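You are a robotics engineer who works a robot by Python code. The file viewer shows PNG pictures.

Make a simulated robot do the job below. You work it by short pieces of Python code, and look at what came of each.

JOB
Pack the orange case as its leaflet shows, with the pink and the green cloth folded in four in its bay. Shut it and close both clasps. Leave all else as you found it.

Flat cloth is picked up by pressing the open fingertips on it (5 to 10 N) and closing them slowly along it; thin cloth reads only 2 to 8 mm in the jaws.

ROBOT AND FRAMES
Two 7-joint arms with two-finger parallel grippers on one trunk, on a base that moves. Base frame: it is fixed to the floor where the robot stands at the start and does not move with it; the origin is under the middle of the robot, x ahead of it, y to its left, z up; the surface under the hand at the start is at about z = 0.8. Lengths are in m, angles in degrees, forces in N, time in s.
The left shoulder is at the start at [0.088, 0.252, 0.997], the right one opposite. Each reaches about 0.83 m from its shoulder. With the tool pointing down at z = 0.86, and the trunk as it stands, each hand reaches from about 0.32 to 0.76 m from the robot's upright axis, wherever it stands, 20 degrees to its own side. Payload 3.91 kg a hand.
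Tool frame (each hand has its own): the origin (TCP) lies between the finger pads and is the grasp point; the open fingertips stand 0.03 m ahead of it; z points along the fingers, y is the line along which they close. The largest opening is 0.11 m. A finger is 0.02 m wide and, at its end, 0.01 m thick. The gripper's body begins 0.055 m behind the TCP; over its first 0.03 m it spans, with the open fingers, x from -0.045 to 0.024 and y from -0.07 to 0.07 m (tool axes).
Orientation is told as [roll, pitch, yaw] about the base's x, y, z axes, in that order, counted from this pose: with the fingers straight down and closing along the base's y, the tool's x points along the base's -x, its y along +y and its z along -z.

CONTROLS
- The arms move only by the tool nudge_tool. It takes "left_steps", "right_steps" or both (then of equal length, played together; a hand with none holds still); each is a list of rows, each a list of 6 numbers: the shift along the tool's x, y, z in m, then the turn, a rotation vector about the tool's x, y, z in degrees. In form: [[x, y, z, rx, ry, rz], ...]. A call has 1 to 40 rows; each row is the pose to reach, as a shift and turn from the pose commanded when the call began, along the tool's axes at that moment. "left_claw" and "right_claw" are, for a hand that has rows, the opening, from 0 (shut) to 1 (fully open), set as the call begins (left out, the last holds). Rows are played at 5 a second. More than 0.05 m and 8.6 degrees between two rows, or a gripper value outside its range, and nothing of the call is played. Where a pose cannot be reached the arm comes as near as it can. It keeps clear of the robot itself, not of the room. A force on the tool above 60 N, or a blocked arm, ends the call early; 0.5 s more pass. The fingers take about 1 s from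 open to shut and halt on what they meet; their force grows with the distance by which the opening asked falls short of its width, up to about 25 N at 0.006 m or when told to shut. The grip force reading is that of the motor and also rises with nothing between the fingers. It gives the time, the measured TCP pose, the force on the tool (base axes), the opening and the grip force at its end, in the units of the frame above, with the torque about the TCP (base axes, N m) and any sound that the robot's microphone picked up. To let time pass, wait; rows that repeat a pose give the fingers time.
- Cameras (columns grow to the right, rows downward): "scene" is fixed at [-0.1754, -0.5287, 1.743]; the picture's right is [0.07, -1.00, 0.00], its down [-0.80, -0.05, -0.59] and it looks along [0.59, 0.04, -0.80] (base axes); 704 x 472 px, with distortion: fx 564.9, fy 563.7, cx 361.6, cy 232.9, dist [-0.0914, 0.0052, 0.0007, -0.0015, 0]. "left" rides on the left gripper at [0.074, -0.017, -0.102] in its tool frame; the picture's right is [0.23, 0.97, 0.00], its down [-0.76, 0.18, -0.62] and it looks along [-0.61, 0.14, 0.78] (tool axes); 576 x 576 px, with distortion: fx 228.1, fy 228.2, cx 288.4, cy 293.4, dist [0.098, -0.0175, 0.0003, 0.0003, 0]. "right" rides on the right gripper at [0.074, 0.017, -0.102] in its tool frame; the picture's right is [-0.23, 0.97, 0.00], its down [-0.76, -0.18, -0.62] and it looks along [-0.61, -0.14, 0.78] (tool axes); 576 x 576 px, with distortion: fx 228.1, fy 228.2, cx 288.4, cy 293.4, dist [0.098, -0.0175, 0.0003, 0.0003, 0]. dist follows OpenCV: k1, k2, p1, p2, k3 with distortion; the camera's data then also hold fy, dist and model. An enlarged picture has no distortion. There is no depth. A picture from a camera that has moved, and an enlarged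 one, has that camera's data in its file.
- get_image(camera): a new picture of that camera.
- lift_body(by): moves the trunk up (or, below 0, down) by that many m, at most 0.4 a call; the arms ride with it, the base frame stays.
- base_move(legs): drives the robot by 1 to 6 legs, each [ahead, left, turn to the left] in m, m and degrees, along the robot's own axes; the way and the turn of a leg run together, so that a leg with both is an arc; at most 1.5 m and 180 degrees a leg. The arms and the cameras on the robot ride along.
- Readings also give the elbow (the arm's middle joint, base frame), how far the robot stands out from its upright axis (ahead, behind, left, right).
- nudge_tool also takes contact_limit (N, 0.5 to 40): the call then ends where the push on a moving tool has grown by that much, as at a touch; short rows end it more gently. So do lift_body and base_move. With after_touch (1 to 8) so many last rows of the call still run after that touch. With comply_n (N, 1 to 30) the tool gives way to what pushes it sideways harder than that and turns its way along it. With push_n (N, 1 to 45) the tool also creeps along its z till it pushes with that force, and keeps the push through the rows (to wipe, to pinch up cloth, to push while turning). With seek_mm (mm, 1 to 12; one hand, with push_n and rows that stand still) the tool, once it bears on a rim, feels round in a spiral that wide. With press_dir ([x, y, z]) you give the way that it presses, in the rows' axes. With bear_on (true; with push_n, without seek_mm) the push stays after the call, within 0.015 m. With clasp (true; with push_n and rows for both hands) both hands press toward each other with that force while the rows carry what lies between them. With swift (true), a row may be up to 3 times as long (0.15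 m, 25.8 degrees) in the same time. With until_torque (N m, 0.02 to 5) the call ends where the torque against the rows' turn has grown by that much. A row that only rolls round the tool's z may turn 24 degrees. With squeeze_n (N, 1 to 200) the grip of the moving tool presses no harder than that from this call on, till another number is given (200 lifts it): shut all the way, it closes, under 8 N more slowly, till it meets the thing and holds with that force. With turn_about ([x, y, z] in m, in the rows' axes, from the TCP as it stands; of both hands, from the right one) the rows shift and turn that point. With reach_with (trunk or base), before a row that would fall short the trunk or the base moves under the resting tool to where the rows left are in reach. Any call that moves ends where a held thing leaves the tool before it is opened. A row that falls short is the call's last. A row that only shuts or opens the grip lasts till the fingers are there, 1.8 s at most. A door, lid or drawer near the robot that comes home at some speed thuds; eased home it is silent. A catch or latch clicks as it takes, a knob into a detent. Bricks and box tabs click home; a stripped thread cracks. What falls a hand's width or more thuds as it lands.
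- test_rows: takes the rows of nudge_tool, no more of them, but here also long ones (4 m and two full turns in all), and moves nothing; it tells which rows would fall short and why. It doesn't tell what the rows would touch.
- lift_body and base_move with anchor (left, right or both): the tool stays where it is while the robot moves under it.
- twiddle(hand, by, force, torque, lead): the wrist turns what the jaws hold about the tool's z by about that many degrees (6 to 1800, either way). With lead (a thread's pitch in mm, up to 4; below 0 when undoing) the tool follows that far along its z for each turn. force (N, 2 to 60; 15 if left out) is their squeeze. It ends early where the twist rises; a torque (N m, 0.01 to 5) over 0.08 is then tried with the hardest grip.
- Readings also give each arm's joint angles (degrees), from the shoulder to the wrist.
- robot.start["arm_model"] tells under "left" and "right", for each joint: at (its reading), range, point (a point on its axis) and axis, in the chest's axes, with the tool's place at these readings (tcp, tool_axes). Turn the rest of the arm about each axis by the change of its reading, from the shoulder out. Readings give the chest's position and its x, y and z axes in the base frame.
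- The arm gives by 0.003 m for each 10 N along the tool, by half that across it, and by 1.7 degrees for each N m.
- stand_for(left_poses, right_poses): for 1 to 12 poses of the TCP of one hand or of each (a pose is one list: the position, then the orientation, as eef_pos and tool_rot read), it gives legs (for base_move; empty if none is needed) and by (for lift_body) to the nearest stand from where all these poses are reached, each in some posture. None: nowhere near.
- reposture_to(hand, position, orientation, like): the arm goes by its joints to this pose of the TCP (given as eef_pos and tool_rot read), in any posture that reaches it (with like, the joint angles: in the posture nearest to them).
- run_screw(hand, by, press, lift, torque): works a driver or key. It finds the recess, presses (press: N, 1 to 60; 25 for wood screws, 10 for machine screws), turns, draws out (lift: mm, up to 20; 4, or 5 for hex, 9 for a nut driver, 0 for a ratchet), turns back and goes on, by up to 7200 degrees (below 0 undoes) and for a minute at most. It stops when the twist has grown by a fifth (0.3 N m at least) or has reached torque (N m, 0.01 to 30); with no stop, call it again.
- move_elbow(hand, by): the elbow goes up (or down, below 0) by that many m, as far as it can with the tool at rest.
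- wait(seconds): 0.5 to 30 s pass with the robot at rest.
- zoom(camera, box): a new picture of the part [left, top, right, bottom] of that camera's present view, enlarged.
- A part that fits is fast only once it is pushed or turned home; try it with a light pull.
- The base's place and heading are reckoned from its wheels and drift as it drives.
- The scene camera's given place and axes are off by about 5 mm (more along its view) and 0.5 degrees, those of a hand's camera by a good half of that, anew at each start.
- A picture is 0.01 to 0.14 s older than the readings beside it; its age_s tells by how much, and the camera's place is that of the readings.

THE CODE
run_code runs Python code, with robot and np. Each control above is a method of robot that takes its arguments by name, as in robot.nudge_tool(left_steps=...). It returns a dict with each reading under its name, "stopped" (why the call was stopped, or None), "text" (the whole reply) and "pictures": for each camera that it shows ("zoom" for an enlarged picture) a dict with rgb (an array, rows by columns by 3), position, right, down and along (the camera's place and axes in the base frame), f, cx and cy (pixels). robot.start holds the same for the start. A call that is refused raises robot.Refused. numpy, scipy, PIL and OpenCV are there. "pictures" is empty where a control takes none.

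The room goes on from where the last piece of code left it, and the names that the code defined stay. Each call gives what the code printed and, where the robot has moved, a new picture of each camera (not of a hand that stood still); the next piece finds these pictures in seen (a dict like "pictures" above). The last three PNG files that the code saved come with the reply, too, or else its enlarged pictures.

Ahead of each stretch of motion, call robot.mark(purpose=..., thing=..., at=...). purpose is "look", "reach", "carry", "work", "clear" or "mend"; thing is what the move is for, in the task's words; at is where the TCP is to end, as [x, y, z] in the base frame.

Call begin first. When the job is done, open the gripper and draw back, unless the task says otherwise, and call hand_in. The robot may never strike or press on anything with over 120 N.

Request:
begin()

```text
The code runs in /workdir/runs/start0.
clock: 0.0
left_eef_pos: [0.4306, -0.0192, 0.9652]
left_tool_rot: [0.1, -0.2, -0.2]
left_ft_force: [0.0, 0.0, 0.0]
left_wrist_torque: [0.0, 0.0, 0.0]
left_gripper_width: 0.11
left_grip_force: 0.1
left_joint angles: [143.8, 10.5, -82.3, 98.4, -71.1, 98.0, -89.8]
left_elbow: [0.4042, 0.2839, 1.103]
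right_eef_pos: [0.3035, -0.46, 0.9652]
right_tool_rot: [-0.1, 0.3, 0.3]
right_ft_force: [0.0, 0.0, 0.0]
right_wrist_torque: [0.0, 0.0, 0.0]
right_gripper_width: 0.11
right_grip_force: 0.1
right_joint angles: [-57.9, 80.4, 125.9, 127.3, 111.5, -115.0, 32.4]
right_elbow: [0.058, -0.584, 1.0171]
trunk travel left (down, up): [-0.256, 0.258]
robot x, y, heading: [0.0008, -0.0034, 0.1]
stands out: [0.49, 0.32, 0.34, 0.65]
chest position: [0.0721, -0.0002, 1.0089]
chest axes: [[0.8101, 0.0, -0.5862], [0.0, 1.0, 0.0], [0.5862, 0.0, 0.8101]]
at 0 s; pictures: scene, right, left
```

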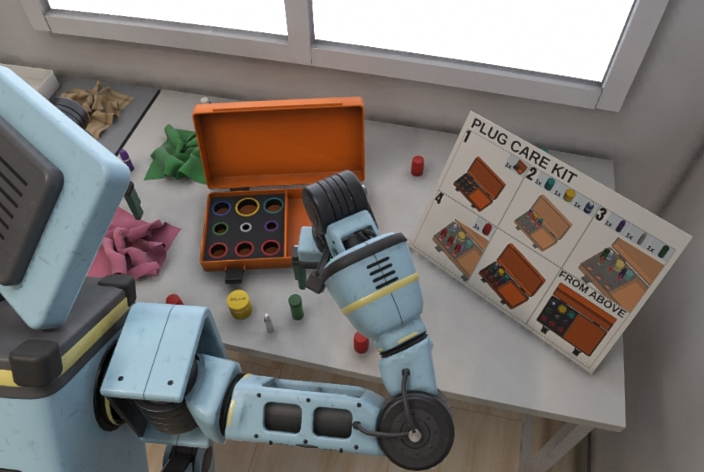

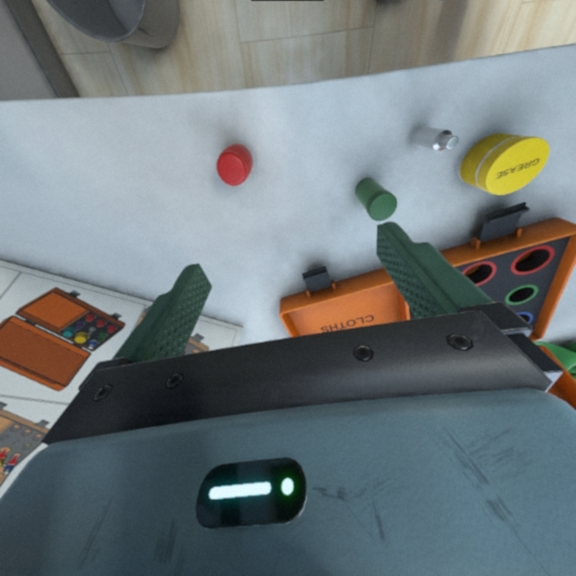

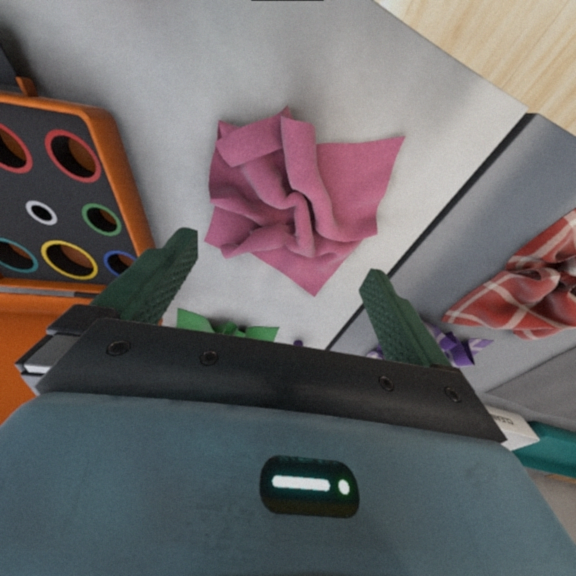

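```python
from PIL import Image
import cv2
print(robot.start.keys())
print(robot.start["arm_model"])
def sv(p,name):
    Image.fromarray(np.asarray(p['rgb']).astype(np.uint8)).save(name)
r=robot.zoom(camera="scene",box=[405,100,704,385])
print(r.keys(), r['pictures'].keys())
p=r['pictures']['zoom']; print({k:v for k,v in p.items() if k!='rgb'}, p['rgb'].shape)
sv(p,'a.png')
r=robot.zoom(camera="scene",box=[80,80,440,370])
sv(r['pictures']['zoom'],'b.png')
print({k:v for k,v in robot.start['pictures']['scene'].items() if k!='rgb'})
```

```text
dict_keys(['stopped', 'text', 'clock', 'left_eef_pos', 'left_tool_rot', 'left_ft_force', 'left_wrist_torque', 'left_gripper_width', 'left_grip_force', 'left_joint angles', 'left_elbow', 'right_eef_pos', 'right_tool_rot', 'right_ft_force', 'right_wrist_torque', 'right_gripper_width', 'right_grip_force', 'right_joint angles', 'right_elbow', 'trunk travel left (down, up)', 'robot x, y, heading', 'stands out', 'chest position', 'chest axes', 'pictures', 'arm_model'])
{'left': {'at': [143.76, 10.52, -82.28, 98.41, -71.08, 98.01, -89.84], 'range': [[-66.0, 170.0], [-23.0, 147.0], [-147.0, 147.0], [2.0, 144.0], [-164.0, 164.0], [-115.0, 115.0], [-172.0, 172.0]], 'point': [[0.02, 0.182, 0.0], [0.02, 0.252, 0.0], [0.078, 0.2702, 0.0792], [0.2134, 0.2835, 0.2707], [0.2222, 0.1873, 0.3057], [0.2041, -0.0196, 0.328], [0.2365, -0.0195, 0.2836]], 'axis': [[0.0, -1.0, 0.0], [-0.8065, 0.0, 0.5912], [-0.5813, -0.1826, -0.793], [0.8137, -0.1321, -0.5661], [0.0864, 0.9905, -0.1069], [0.8076, -0.0068, 0.5897], [-0.5897, -0.0021, 0.8076]], 'slides': [False, False, False, False, False, False, False], 'tcp': [0.3161, -0.0192, 0.1746], 'tool_axes': [[-0.8076, 0.0039, -0.5897], [0.0019, 1.0, 0.004], [0.5897, 0.0021, -0.8076]]}, 'right': {'at': [-57.9, 80.44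, 125.95, 127.28, 111.48, -114.97, 32.38], 'range': [[-66.0, 170.0], [-23.0, 147.0], [-147.0, 147.0], [2.0, 144.0], [-164.0, 164.0], [-115.0, 115.0], [-172.0, 172.0]], 'point': [[0.02, -0.182, 0.0], [0.02, -0.252, 0.0], [0.0059, -0.3505, -0.0088], [-0.0159, -0.5842, -0.0017], [0.0242, -0.562, 0.0902], [0.1026, -0.4596, 0.2546], [0.1346, -0.4597, 0.2099]], 'axis': [[0.0, -1.0, 0.0], [-0.5314, 0.0, 0.8471], [-0.1408, -0.9861, -0.0883], [-0.9206, 0.0975, 0.3782], [0.3752, 0.4903, 0.7867], [0.4383, -0.8416, 0.3155], [0.5821, -0.0017, -0.8131]], 'slides': [False, False, False, False, False, False, False], 'tcp': [0.2132, -0.4599, 0.1001], 'tool_axes': [[-0.8131, -0.0053, -0.5821], [-0.0033, 1.0, -0.0045], [0.5821, -0.0017, -0.8131]]}}
dict_keys(['stopped', 'text', '1.59 times; it has an f, cx and cy of its own', 'pictures']) dict_keys(['zoom'])
{'position': array([-0.1754, -0.5287,  1.743 ]), 'right': array([ 0.0667, -0.9978,  0.    ]), 'down': array([-0.8025, -0.0536, -0.5942]), 'along': array([ 0.5929,  0.0396, -0.8043]), 'f': 895.7, 'cx': 92.6, 'cy': 220.9, 'age_s': 0.09} (474, 704, 3)
{'position': array([-0.1754, -0.5287,  1.743 ]), 'right': array([ 0.0667, -0.9978,  0.    ]), 'down': array([-0.8025, -0.0536, -0.5942]), 'along': array([ 0.5929,  0.0396, -0.8043]), 'f': 564.9, 'cx': 361.6, 'cy': 232.9, 'fy': 563.7, 'dist': array([-0.0914,  0.0052,  0.0007, -0.0015,  0.    ]), 'model': 'radial', 'age_s': 0.09}
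at 0 s; pictures: a.png, b.png
```

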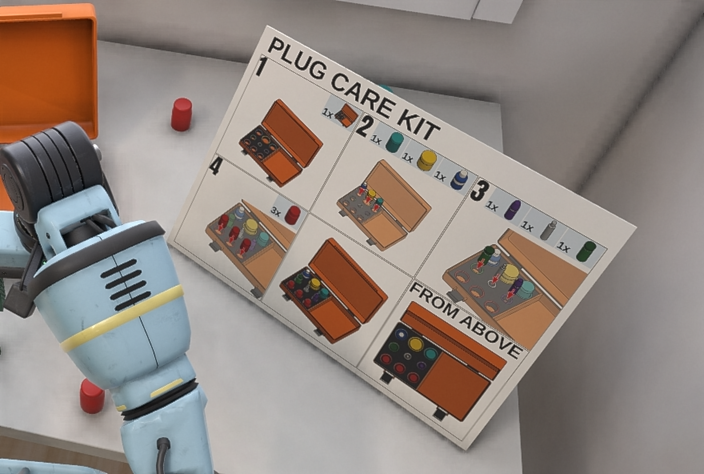

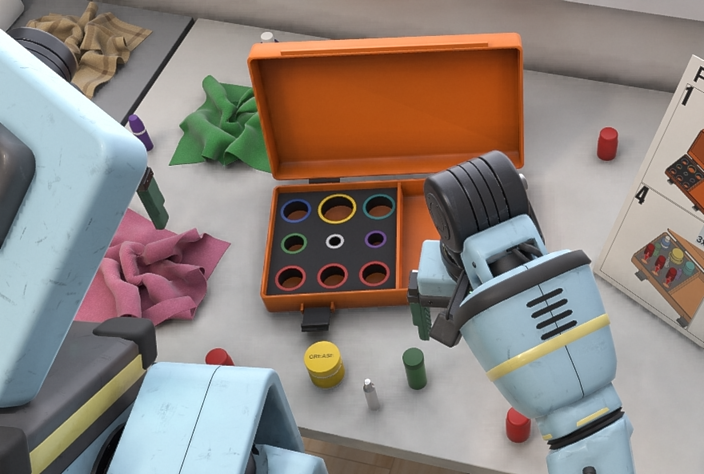

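```python
def zoom(cam,box,name=None):
    r=robot.zoom(camera=cam,box=box); p=r['pictures']['zoom']
    if name: sv(p,name)
    return p
zoom("scene",[435,125,595,245],'a.png')
zoom("scene",[555,190,695,310],'b.png')
zoom("scene",[405,190,555,320],'c.png')
```

```text
at 0 s; pictures: a.png, b.png, c.png
```

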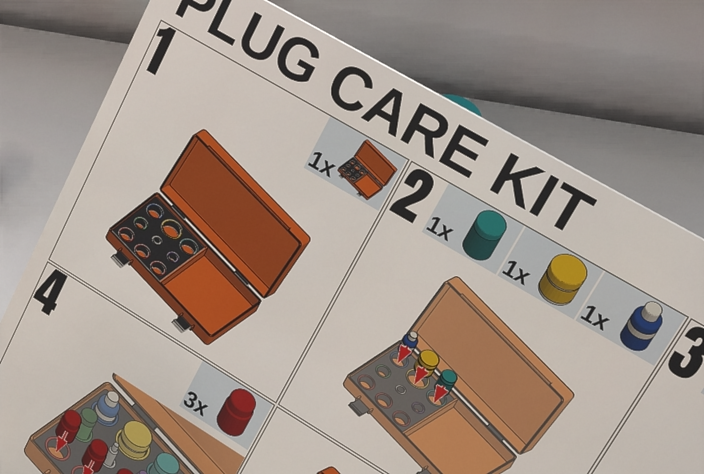

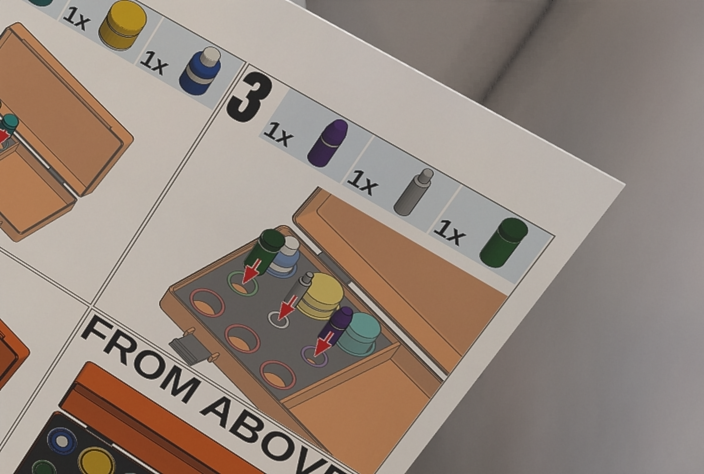

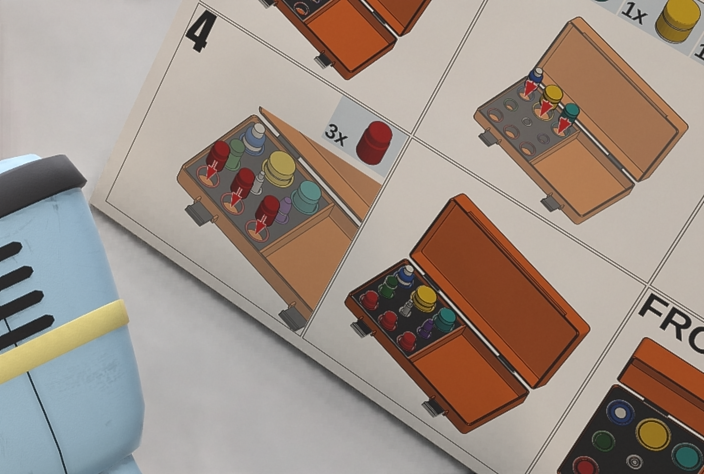

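```python
zoom("scene",[525,265,655,375],'a.png')
zoom("scene",[500,150,620,230],'b.png')
zoom("scene",[90,70,270,210],'c.png')
```

```text
at 0 s; pictures: a.png, b.png, c.png
```

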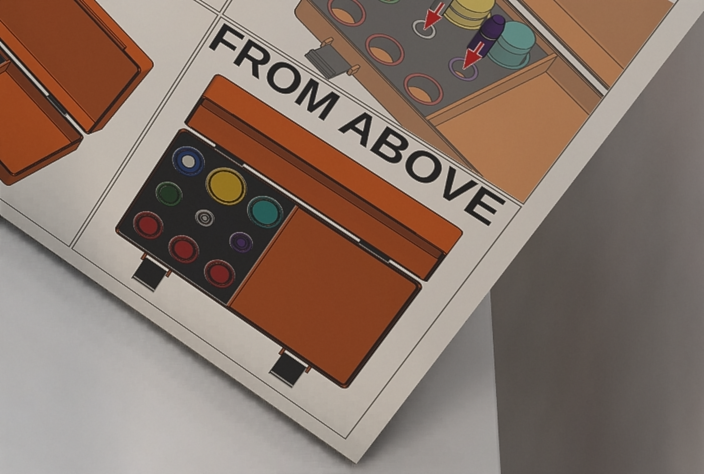

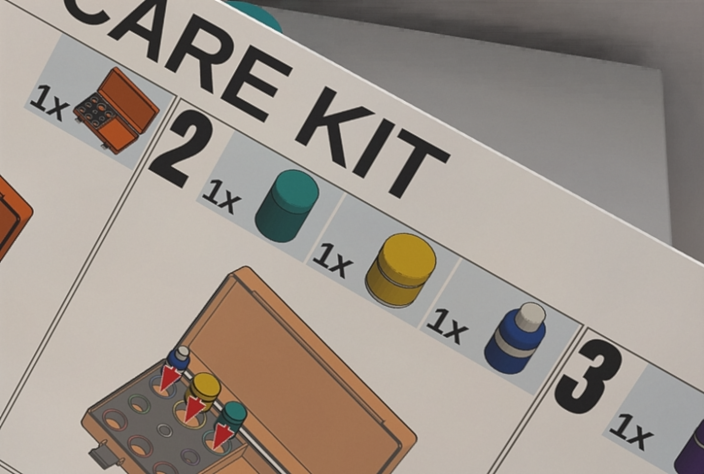

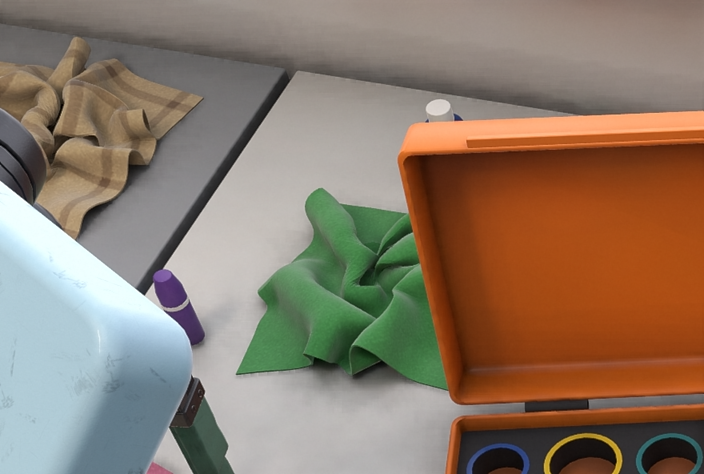

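```python
from scipy.spatial.transform import Rotation as Rot
np.set_printoptions(precision=4,suppress=True)
def ray(p,u,v):
    f=p['f']; fy=p.get('fy',f)
    if 'dist' in p and p['dist'] is not None:
        K=np.array([[f,0,p['cx']],[0,fy,p['cy']],[0,0,1.]])
        x,y=cv2.undistortPointsIter(np.array([[[u,v]]],float),K,np.array(p['dist'],float),None,None,(cv2.TERM_CRITERIA_COUNT|cv2.TERM_CRITERIA_EPS,100,1e-9))[0,0]
    else:
        x=(u-p['cx'])/f; y=(v-p['cy'])/fy
    d=np.array(p['along'])+x*np.array(p['right'])+y*np.array(p['down'])
    return np.array(p['position'],float), d/np.linalg.norm(d)
def onz(p,u,v,z):
    o,d=ray(p,u,v); return o+d*(z-o[2])/d[2]
def proj(p,X):
    X=np.atleast_2d(np.array(X,float))-np.array(p['position'])
    c=np.stack([X@np.array(p['right']),X@np.array(p['down']),X@np.array(p['along'])],1)
    f=p['f']; fy=p.get('fy',f)
    K=np.array([[f,0,p['cx']],[0,fy,p['cy']],[0,0,1.]])
    d=np.array(p['dist'],float) if 'dist' in p else np.zeros(5)
    return cv2.projectPoints(c,np.zeros(3),np.zeros(3),K,d)[0][:,0,:]
def tri(*obs):
    A=np.zeros((3,3));b=np.zeros(3);R=[]
    for p,u,v in obs:
        o,d=ray(p,u,v); M=np.eye(3)-np.outer(d,d); A+=M;b+=M@o;R.append((M,o))
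    X=np.linalg.solve(A,b)
    return X,[round(float(np.linalg.norm(M@(X-o))),4) for M,o in R]
S0=robot.start['pictures']
zs=zoom("scene",[195,175,315,295],'a.png')
zl=zoom("left",[0,60,230,320],'b.png')
zr=zoom("right",[260,100,576,360],'c.png')
for z in (zs,zl,zr): print({k:v for k,v in z.items() if k!='rgb'},z['rgb'].shape)
```

```text
{'position': array([-0.1754, -0.5287,  1.743 ]), 'right': array([ 0.0667, -0.9978,  0.    ]), 'down': array([-0.8025, -0.0536, -0.5942]), 'along': array([ 0.5929,  0.0396, -0.8043]), 'f': 2206.2, 'cx': 770.8, 'cy': 228.5, 'age_s': 0.09} (474, 704, 3)
{'position': array([ 0.357 , -0.0363,  1.067 ]), 'right': array([-0.2238,  0.9746,  0.0018]), 'down': array([0.7595, 0.1733, 0.6269]), 'along': array([ 0.6107,  0.1417, -0.7791]), 'f': 540.5, 'cx': 631.1, 'cy': 513.3, 'age_s': 0.053} (576, 576, 3)
{'position': array([ 0.2307, -0.4429,  1.0685]), 'right': array([ 0.2216,  0.9751, -0.0023]), 'down': array([ 0.7658, -0.1725,  0.6196]), 'along': array([ 0.6037, -0.139 , -0.785 ]), 'f': 454.5, 'cx': 56.1, 'cy': 404.6, 'age_s': 0.044} (576, 576, 3)
at 0 s; pictures: a.png, b.png, c.png
```

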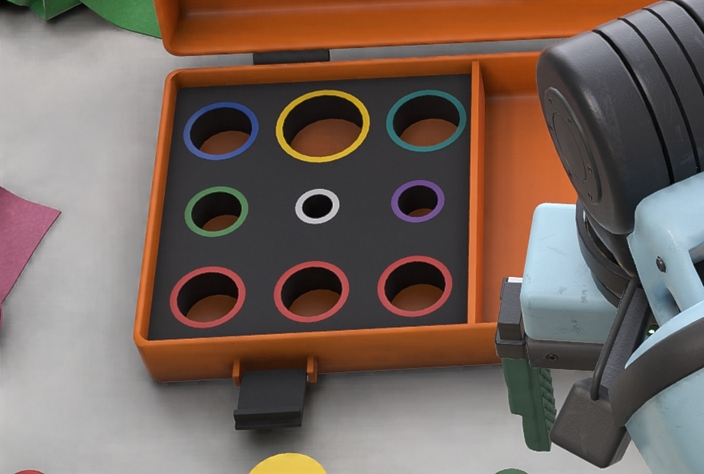

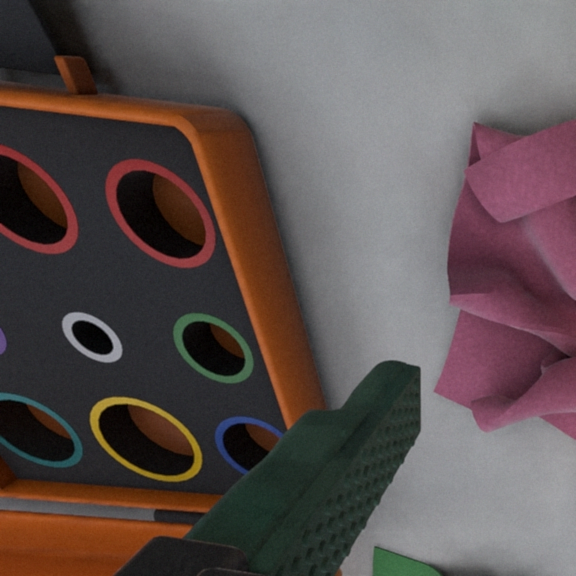

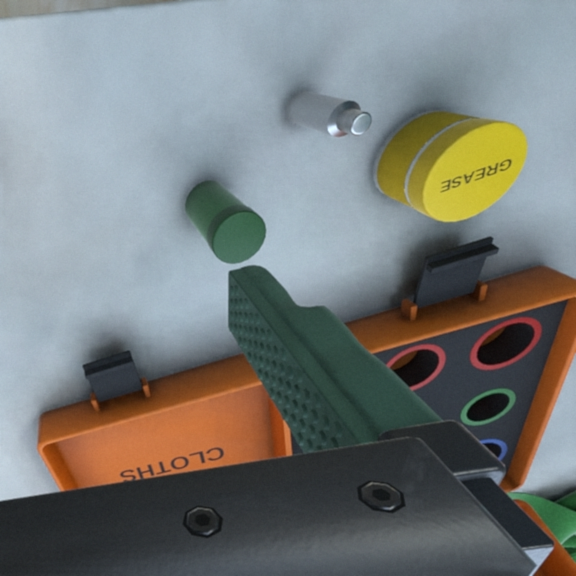

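```python
print('red1',tri((zs,207.5,297),(zl,160,213),(zr,506,343)))
print('red1 sl',tri((zs,207.5,297),(zl,160,213)))
print('red1 lr',tri((zr,506,343),(zl,160,213)))
print('green',tri((zs,216,211.5),(zl,213,347),(zr,488,406)))
print('white',tri((zs,317,206),(zl,92,337)))
print('yellow',tri((zs,322.5,126),(zl,146,438)))
print('pink corner',tri((zs,60,212),(zl,436,392)))
zs2=zoom("scene",[160,270,390,370],'a.png')
zr2=zoom("right",[200,110,400,310],'b.png')
zl2=zoom("left",[180,90,430,380],'c.png')
```

```text
red1 (array([ 0.4357, -0.2047,  0.8272]), [0.0022, 0.003, 0.0045])
red1 sl (array([ 0.4365, -0.2042,  0.8306]), [0.0008, 0.0008])
red1 lr (array([ 0.4353, -0.2058,  0.8261]), [0.0036, 0.0036])
green (array([ 0.4891, -0.1974,  0.8272]), [0.0024, 0.0034, 0.0051])
white (array([ 0.4966, -0.2483,  0.831 ]), [0.0007, 0.0007])
yellow (array([ 0.5481, -0.2414,  0.8318]), [0.0001, 0.0001])
pink corner (array([ 0.5019, -0.1059,  0.8077]), [0.0017, 0.0017])
at 0 s; pictures: a.png, b.png, c.png
```

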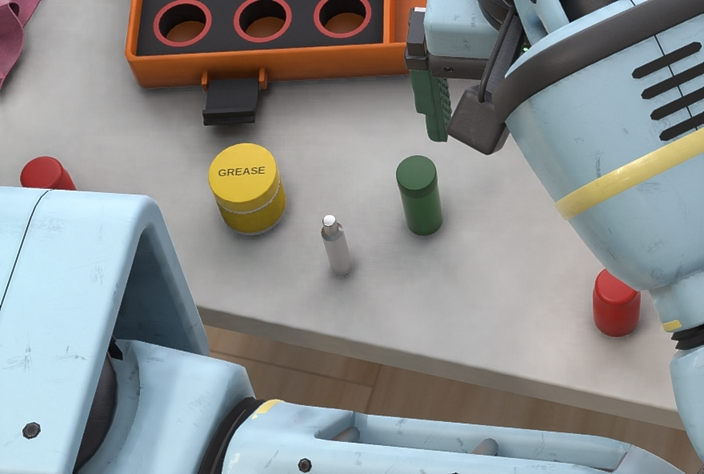

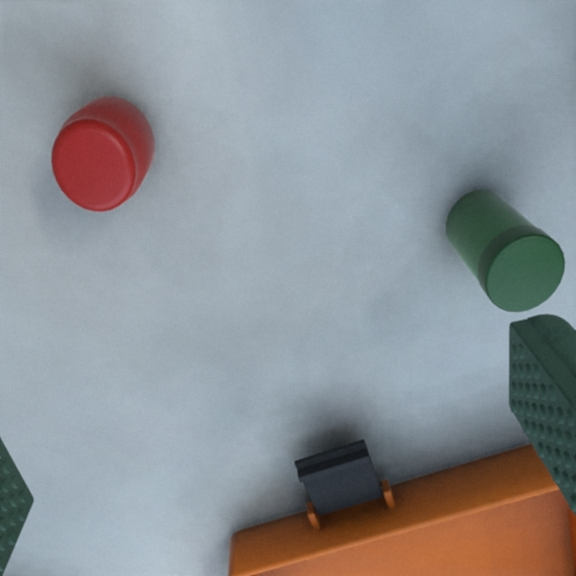

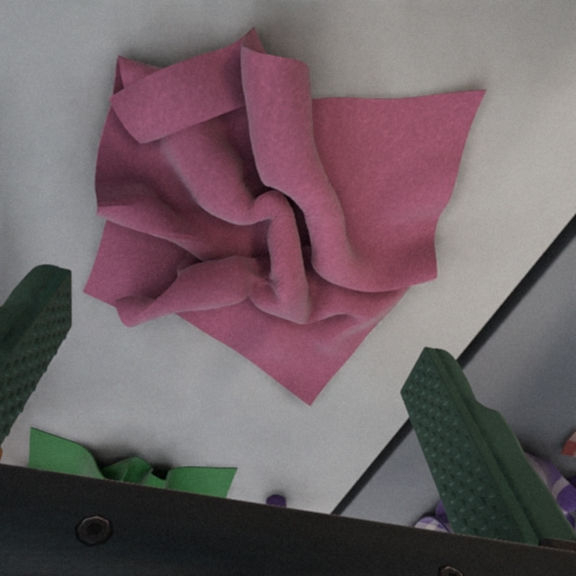

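```python
def ortho(p,x0,x1,y0,y1,z,s=1000,grid=0.05,name=None):
    # image up = +x, image left = +y
    H=int(round((x1-x0)*s));W=int(round((y1-y0)*s))
    xs=x1-(np.arange(H)+.5)/s; ys=y1-(np.arange(W)+.5)/s
    X,Y=np.meshgrid(xs,ys,indexing='ij')
    P=np.stack([X,Y,np.full_like(X,z)],-1)-np.array(p['position'])
    zc=P@np.array(p['along']); a=(P@np.array(p['right']))/zc; b=(P@np.array(p['down']))/zc
    bad=(zc<=0.01)
    if 'dist' in p:
        k1,k2,p1,p2,k3=p['dist']; r2=a*a+b*b; bad|=r2>3.2
        m=1+k1*r2+k2*r2*r2+k3*r2**3
        a,b=a*m+2*p1*a*b+p2*(r2+2*a*a), b*m+p1*(r2+2*b*b)+2*p2*a*b
    u=a*p['f']+p['cx']; v=b*p.get('fy',p['f'])+p['cy']; u[bad]=-10
    im=cv2.remap(np.asarray(p['rgb']).astype(np.uint8),u.astype(np.float32),v.astype(np.float32),cv2.INTER_CUBIC)
    im=np.ascontiguousarray(im)
    if grid:
        ov=im.copy()
        for g in np.arange(np.ceil(x0/grid-1e-6)*grid,x1,grid):
            r=int(round((x1-g)*s-.5)); cv2.line(ov,(0,r),(W,r),(0,255,255),1); cv2.putText(im,'%.2f'%g,(2,r-2),0,0.4,(255,255,0),1);cv2.putText(ov,'%.2f'%g,(2,r-2),0,0.4,(255,255,0),1)
        for g in np.arange(np.ceil(y0/grid-1e-6)*grid,y1,grid):
            c=int(round((y1-g)*s-.5)); cv2.line(ov,(c,0),(c,H),(0,255,255),1); cv2.putText(im,'%.2f'%g,(c+2,12),0,0.4,(255,255,0),1);cv2.putText(ov,'%.2f'%g,(c+2,12),0,0.4,(255,255,0),1)
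        im=cv2.addWeighted(im,0.7,ov,0.3,0)
    if name: Image.fromarray(im).save(name)
    return im
ortho(S0['scene'],0.1,1.0,-1.15,0.35,0.80,s=900,grid=0.1,name='a.png')
ortho(S0['left'],0.2,0.8,-0.35,0.35,0.80,s=1200,grid=0.05,name='b.png')
print('green top',tri((zs2,417,173),(zr2,525,273)))
print('red top',tri((zs2,617,285),(zr2,93,164)))
print('silver top',tri((zs2,330,220),(zr,361,122)))
print('yellow top',tri((zs2,243,170),(zr,476,171)))
print('clasp',tri((zs2,204,124),(zr,498,250)),tri((zs2,255,122),(zr,432,268)))
```

```text
green top (array([ 0.313 , -0.3791,  0.8678]), [0.0013, 0.0013])
red top (array([ 0.2591, -0.4992,  0.8492]), [0.0003, 0.0003])
silver top (array([ 0.2802, -0.3329,  0.8644]), [0.0019, 0.0019])
yellow top (array([ 0.3162, -0.2719,  0.8492]), [0.0032, 0.0032])
clasp (array([ 0.365 , -0.2326,  0.8259]), [0.0013, 0.0013]) (array([ 0.3679, -0.2645,  0.8266]), [0.001, 0.001])
at 0 s; pictures: a.png, b.png
```

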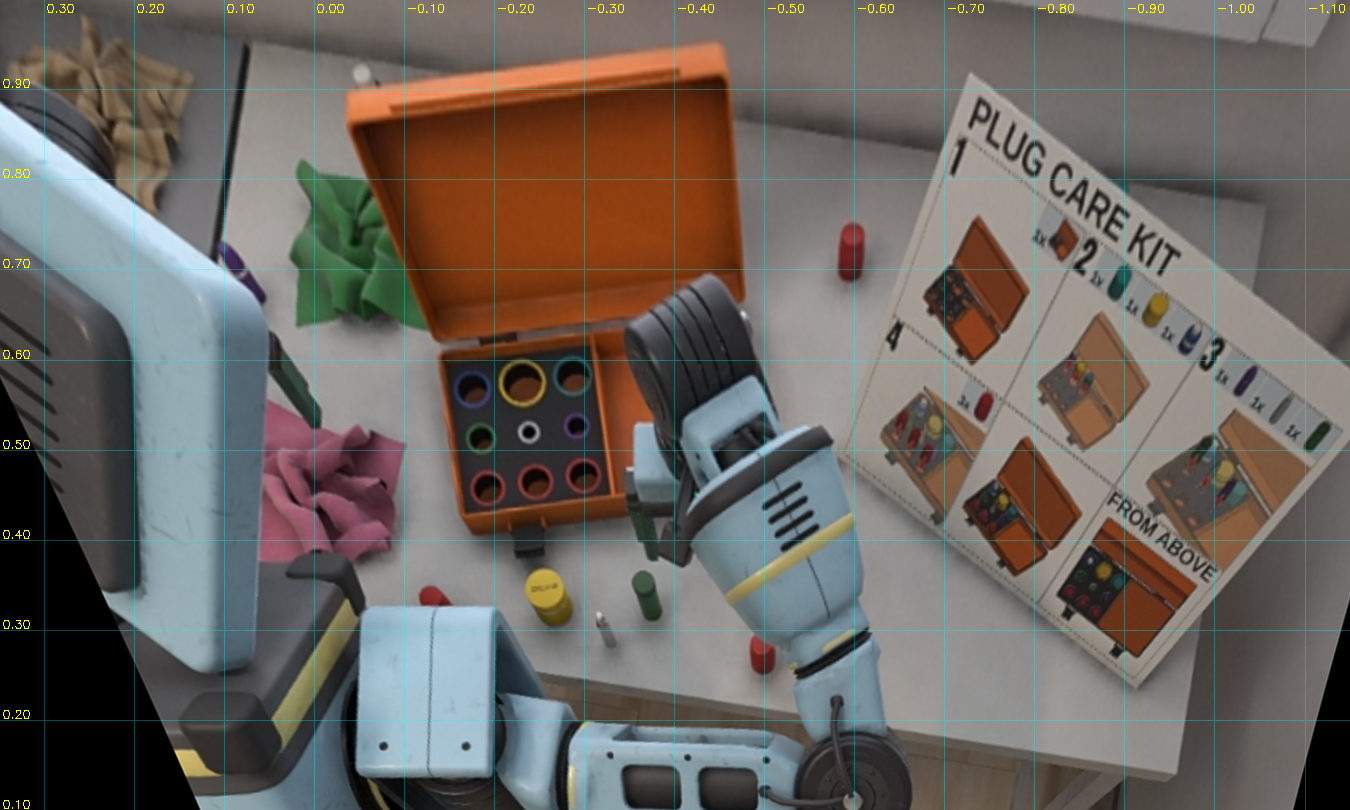

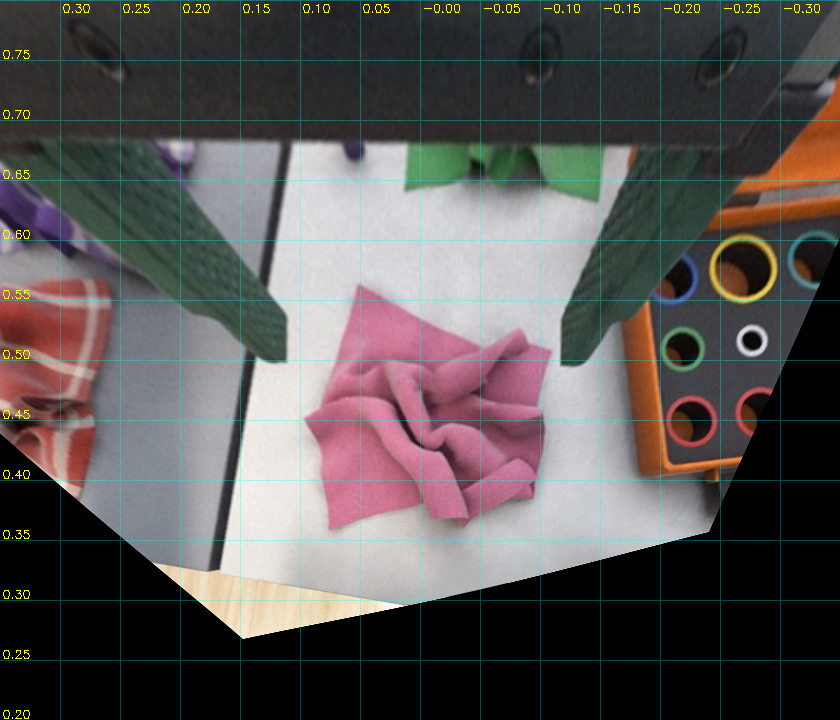

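```python
zlid=zoom("scene",[180,85,380,220],'a.png')
zr3=zoom("right",[0,230,270,500],'b.png')
zcl=zoom("scene",[200,240,280,294],'c.png')
```

```text
at 0 s; pictures: a.png, b.png, c.png
```

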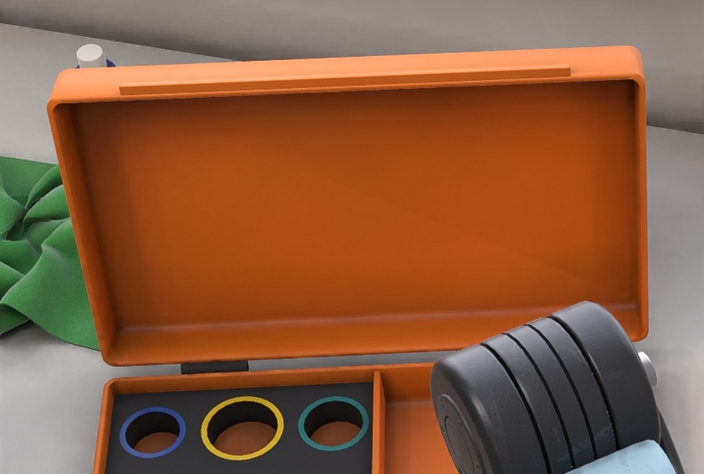

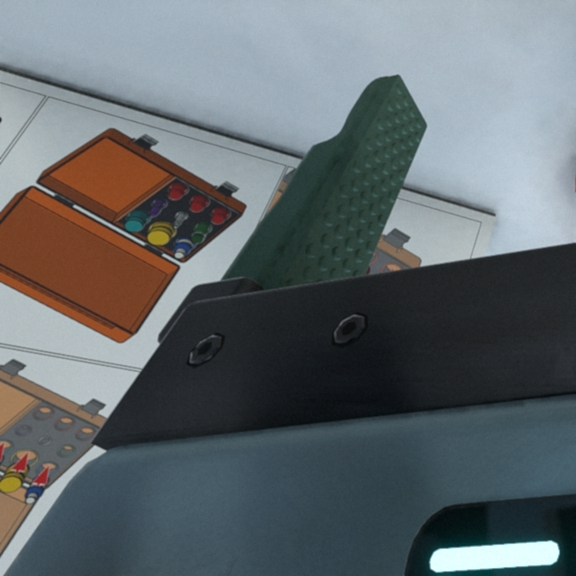

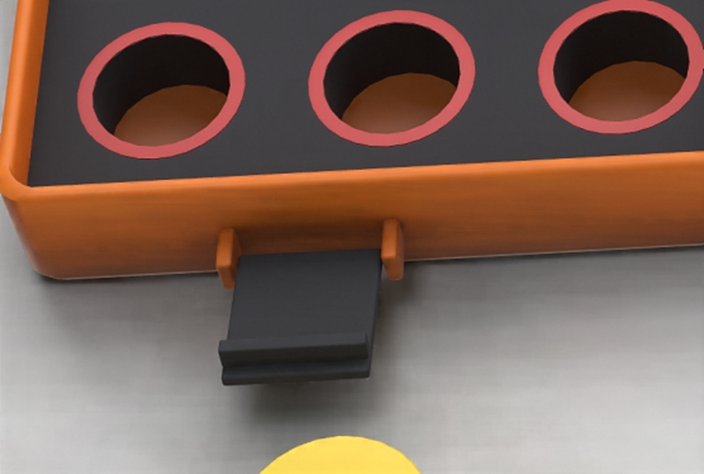

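```python
H={'blue':(220.5,131),'yellow':(322.5,126),'teal':(426,120.5),'green':(216,211.5),'silver':(317,206),'purple':(418,201),'red1':(207.5,297),'red2':(311.5,291.5),'red3':(415,286.5)}
for k,(u,v) in H.items(): print(k,onz(zs,u,v,0.831))
# rim corners
print('front-left rim',tri((zs,135,343),(zl,201,113)), tri((zs,135,343),(zr,576,285)))
for zz in (0.84,0.845):
  print(zz,'FL',onz(zs,134,346,zz),'BL',onz(zs,165,70,zz),'div back',onz(zs,477,62,zz),'div front',onz(zs,474,325,zz),'FR',onz(zr,37,446,zz))
print('table FL bottom',onz(zs,153,383,0.80))
# lid corners: scan along rays
for nm,(u,v) in {'lidBL':(103,366),'lidBR':(648,340),'lidTL':(47,105),'lidTR':(645,76),'lidTLback':(60,70),'lidTRback':(641,45)}.items():
    print(nm,[onz(zlid,u,v,z).round(3).tolist() for z in ((0.84,0.85) if 'B' in nm else (0.98,1.0,1.02,1.04))])
zl0=zoom("scene",[405,100,704,385])
print('leaflet BL',tri((zl0,167,243),(zr3,495,215)))
print('leaflet pic corner',tri((zl0,333,238),(zr3,128,342)), tri((zl0,345,344),(zr3,110,130)))
print('TL',[onz(zl0,268,26,z).round(3).tolist() for z in (0.9,0.95,1.0)])
print('TR',[onz(zl0,637,228,z).round(3).tolist() for z in (0.9,0.95,1.0)])
print('BR',onz(zl0,465,450,0.803))
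print('teal top',[onz(zl0,386,90,z).round(3).tolist() for z in (0.84,0.86,0.88)])
print('blue top',[onz(zlid,90,51,z).round(3).tolist() for z in (0.85,0.865,0.88)])
print('table far edge',onz(zl0,500,104,0.8),onz(zlid,0,24,0.8))
```

```text
blue [ 0.5417 -0.1878  0.831 ]
yellow [ 0.5487 -0.2412  0.831 ]
teal [ 0.5561 -0.2956  0.831 ]
green [ 0.4887 -0.1969  0.831 ]
silver [ 0.4957 -0.2483  0.831 ]
purple [ 0.5024 -0.3     0.831 ]
red1 [ 0.4353 -0.2042  0.831 ]
red2 [ 0.4421 -0.2557  0.831 ]
red3 [ 0.4487 -0.3072  0.831 ]
front-left rim (array([ 0.3996, -0.177 ,  0.8383]), [0.0012, 0.0012]) (array([ 0.4102, -0.1691,  0.8158]), [0.0043, 0.0043])
0.84 FL [ 0.3981 -0.1779  0.84  ] BL [ 0.5742 -0.1523  0.84  ] div back [ 0.591  -0.3188  0.84  ] div front [ 0.4215 -0.3422  0.84  ] FR [ 0.439  -0.5043  0.84  ]
0.845 FL [ 0.3949 -0.1798  0.845 ] BL [ 0.5701 -0.1544  0.845 ] div back [ 0.5868 -0.32    0.845 ] div front [ 0.4182 -0.3432  0.845 ] FR [ 0.4345 -0.5029  0.845 ]
table FL bottom [ 0.4021 -0.1773  0.8   ]
lidBL [[0.584, -0.15, 0.84], [0.576, -0.154, 0.85]]
lidBR [[0.628, -0.482, 0.84], [0.619, -0.482, 0.85]]
lidTL [[0.661, -0.131, 0.98], [0.639, -0.141, 1.0], [0.617, -0.151, 1.02], [0.595, -0.162, 1.04]]
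lidTR [[0.709, -0.474, 0.98], [0.686, -0.476, 1.0], [0.663, -0.477, 1.02], [0.64, -0.479, 1.04]]
lidTLback [[0.691, -0.131, 0.98], [0.669, -0.141, 1.0], [0.646, -0.152, 1.02], [0.623, -0.162, 1.04]]
lidTRback [[0.736, -0.47, 0.98], [0.713, -0.472, 1.0], [0.689, -0.473, 1.02], [0.665, -0.475, 1.04]]
leaflet BL (array([ 0.4889, -0.5802,  0.8019]), [0.0006, 0.0006])
leaflet pic corner (array([ 0.433 , -0.7621,  0.9118]), [0.0013, 0.0013]) (array([ 0.354 , -0.7915,  0.8077]), [0.0001, 0.0001])
TL [[0.799, -0.709, 0.9], [0.742, -0.698, 0.95], [0.684, -0.687, 1.0]]
TR [[0.478, -1.12, 0.9], [0.439, -1.085, 0.95], [0.401, -1.05, 1.0]]
BR [ 0.2329 -0.911   0.803 ]
teal top [[0.746, -0.88, 0.84], [0.726, -0.873, 0.86], [0.705, -0.865, 0.88]]
blue top [[0.86, -0.079, 0.85], [0.843, -0.086, 0.865], [0.825, -0.094, 0.88]]
table far edge [ 0.7692 -1.0571  0.8   ] [0.9434 0.0201 0.8   ]
at 0 s; pictures: 019_zoom.png
```

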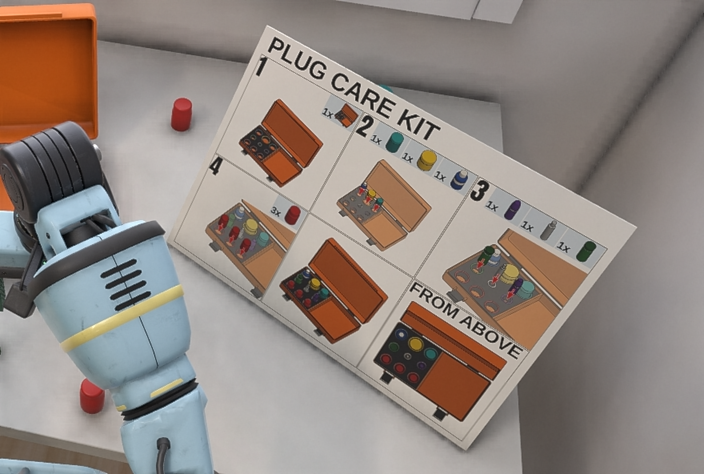

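```python
teal=[0.715,-0.87,0.87]; blue=[0.84,-0.09,0.87]
def sf(**k):
    try:
        r=robot.stand_for(**k); return r['text'] if isinstance(r,dict) and 'text' in r else r
    except Exception as e: return 'ERR '+str(e)
for pit,yaw in ((0,0),(-15,-20),(-25,-30)):
    print('teal',pit,yaw,sf(right_poses=[teal+[0,pit,yaw]]))
for pit,yaw in ((0,0),(-20,-10),(-35,-20),(-45,-20)):
    print('blue L',pit,yaw,sf(left_poses=[blue+[0,pit,yaw]]))
    print('blue R',pit,yaw,sf(right_poses=[blue+[0,pit,10]]))
zf=zoom("right",[0,0,288,140],'a.png')
zf2=zoom("scene",[100,330,400,472],'b.png')
zf3=zoom("scene",[400,330,704,472],'c.png')
for z in (0,0.3): print(onz(S0['right'],130,45,z),onz(S0['right'],180,10,z),onz(S0['right'],50,5,z),onz(S0['right'],60,90,z))
```

```text
teal 0 0 legs: [[0.15, -0.375, 0.0]]
by: 0.1
teal -15 -20 legs: [[0.15, -0.375, 0.0]]
by: 0.1
teal -25 -30 legs: [[0.15, -0.3, 0.0]]
by: 0.1
blue L 0 0 legs: [[0.15, -0.15, 0.0], [0.0, 0.0, -30.0]]
by: 0.1
blue R 0 0 legs: [[0.075, -0.075, 0.0], [0.0, 0.0, 60.0]]
by: 0.0
blue L -20 -10 legs: [[0.15, -0.15, 0.0], [0.0, 0.0, -15.0]]
by: 0.0
blue R -20 -10 legs: [[0.075, -0.075, 0.0], [0.0, 0.0, 30.0]]
by: 0.0
blue L -35 -20 legs: [[0.15, -0.15, 0.0]]
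by: 0.0
blue R -35 -20 legs: [[0.075, -0.075, 0.0], [0.0, 0.0, 30.0]]
by: 0.0
blue L -45 -20 legs: [[0.15, -0.15, 0.0]]
by: 0.0
blue R -45 -20 legs: [[0.0, 0.0, 30.0]]
by: 0.0
[ 0.006  -0.8896  0.    ] [-0.0241 -0.7062  0.    ] [-0.1022 -1.0574  0.    ] [ 0.0516 -1.1789  0.    ]
[ 0.0691 -0.7642  0.3   ] [ 0.0474 -0.6323  0.3   ] [-0.0087 -0.8849  0.3   ] [ 0.1019 -0.9722  0.3   ]
at 0 s; pictures: scene, a.png, b.png, c.png
```

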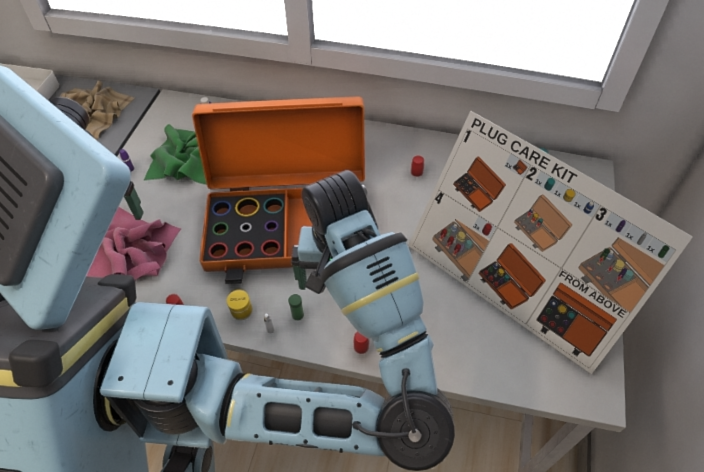

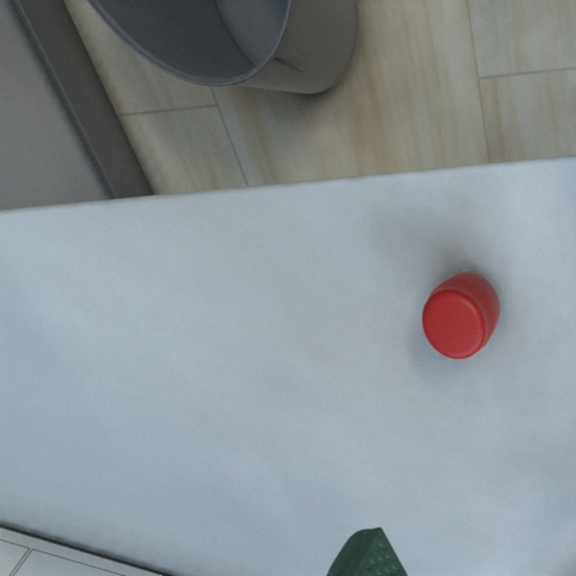

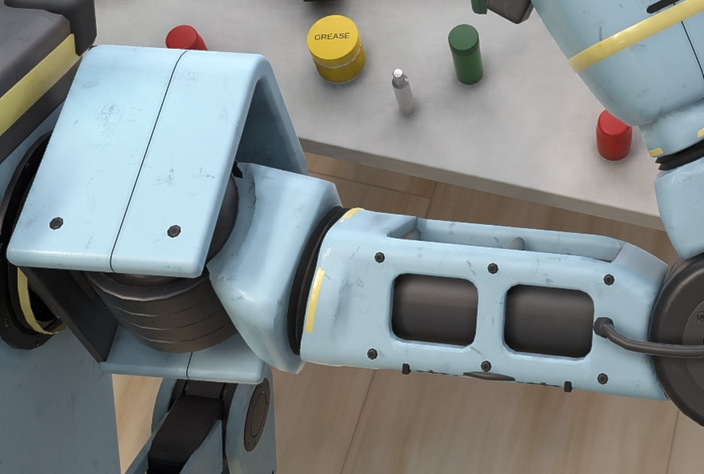

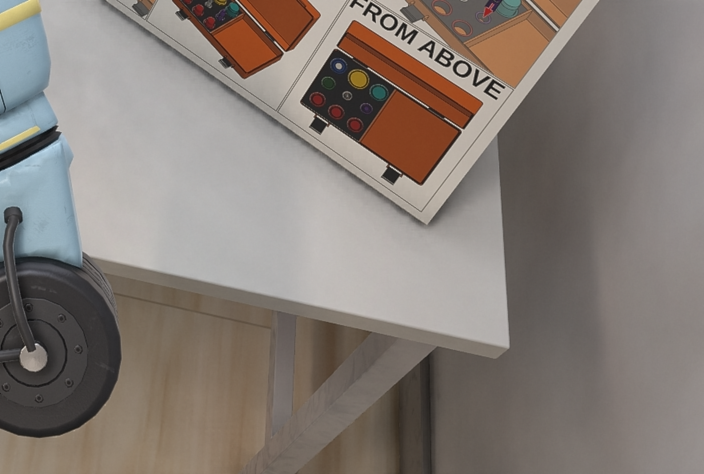

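```python
ortho(zs,0.39,0.60,-0.35,-0.14,0.831,s=4000,grid=0.01,name='a.png')
def circ(P):
    P=np.array(P)[:,:2]; A=np.c_[2*P,np.ones(len(P))]; s=np.linalg.lstsq(A,(P**2).sum(1),rcond=None)[0]
    r=np.sqrt(s[2]+s[0]**2+s[1]**2); return s[:2],r,np.std(np.linalg.norm(P-s[:2],axis=1))
for z in (0.25,0.3,0.35):
    print('bin rim',z,circ([onz(zf,u,v,z) for u,v in ((90,5),(125,42),(160,68),(200,84),(235,85),(268,65),(287,30),(293,0))]))
print('bin base',[onz(zf,u,v,0).round(3) for u,v in ((318,93),(345,75),(357,30))])
print('wheel',[onz(zf2,270,420,z).round(3) for z in (0.05,0.1,0.2)], [onz(zf2,200,385,z).round(3) for z in (0.1,0.2)])
print('leg',[onz(zf3,283,315,z).round(3) for z in (0.0,0.1,0.3)],[onz(zf3,250,470,z).round(3) for z in (0.0,0.2,0.4)])
# part sizes
def w(p,a,b,z): return np.linalg.norm(onz(p,*a,z)-onz(p,*b,z))
print('yellow',w(zs2,(208,175),(277,172),0.849),'green',w(zs2,(396,174),(437,172),0.868),'red',w(zs2,(593,315),(640,315),0.81),'silver',w(zs2,(322,238),(345,234),0.85))
print('bases', onz(zs2,423,218,0.8),onz(zs2,252,207,0.8),onz(zs2,340,266,0.8),onz(zs2,616,317,0.8))
zp=zoom("scene",[100,130,160,190],'b.png')
zq=zoom("scene",[385,140,445,190],'c.png')
```

```text
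bin rim 0.25 (array([-0.0773, -0.7991]), np.float64(0.12595837377400185), np.float64(0.000520745435887698))
bin rim 0.3 (array([-0.0585, -0.7773]), np.float64(0.11826390989044261), np.float64(0.0004889344746239163))
bin rim 0.35 (array([-0.0396, -0.7556]), np.float64(0.11056944600686555), np.float64(0.00045712351336019906))
bin base [array([ 0.029, -0.8  ,  0.   ]), array([ 0.021, -0.751,  0.   ]), array([-0.017, -0.712,  0.   ])]
wheel [array([ 0.211, -0.069,  0.05 ]), array([ 0.199, -0.083,  0.1  ]), array([ 0.177, -0.11 ,  0.2  ])] [array([0.234, 0.013, 0.1  ]), array([ 0.209, -0.02 ,  0.2  ])]
leg [array([ 0.431, -1.011,  0.   ]), array([ 0.397, -0.983,  0.1  ]), array([ 0.327, -0.928,  0.3  ])] [array([ 0.222, -0.945,  0.   ]), array([ 0.176, -0.897,  0.2  ]), array([ 0.13 , -0.849,  0.4  ])]
yellow 0.04113278919290875 green 0.023996434606488426 red 0.027826251137173377 silver 0.013430749150213377
bases [ 0.3206 -0.3746  0.8   ] [ 0.3211 -0.2671  0.8   ] [ 0.2846 -0.3285  0.8   ] [ 0.2623 -0.4986  0.8   ]
at 0 s; pictures: a.png, b.png, c.png
```

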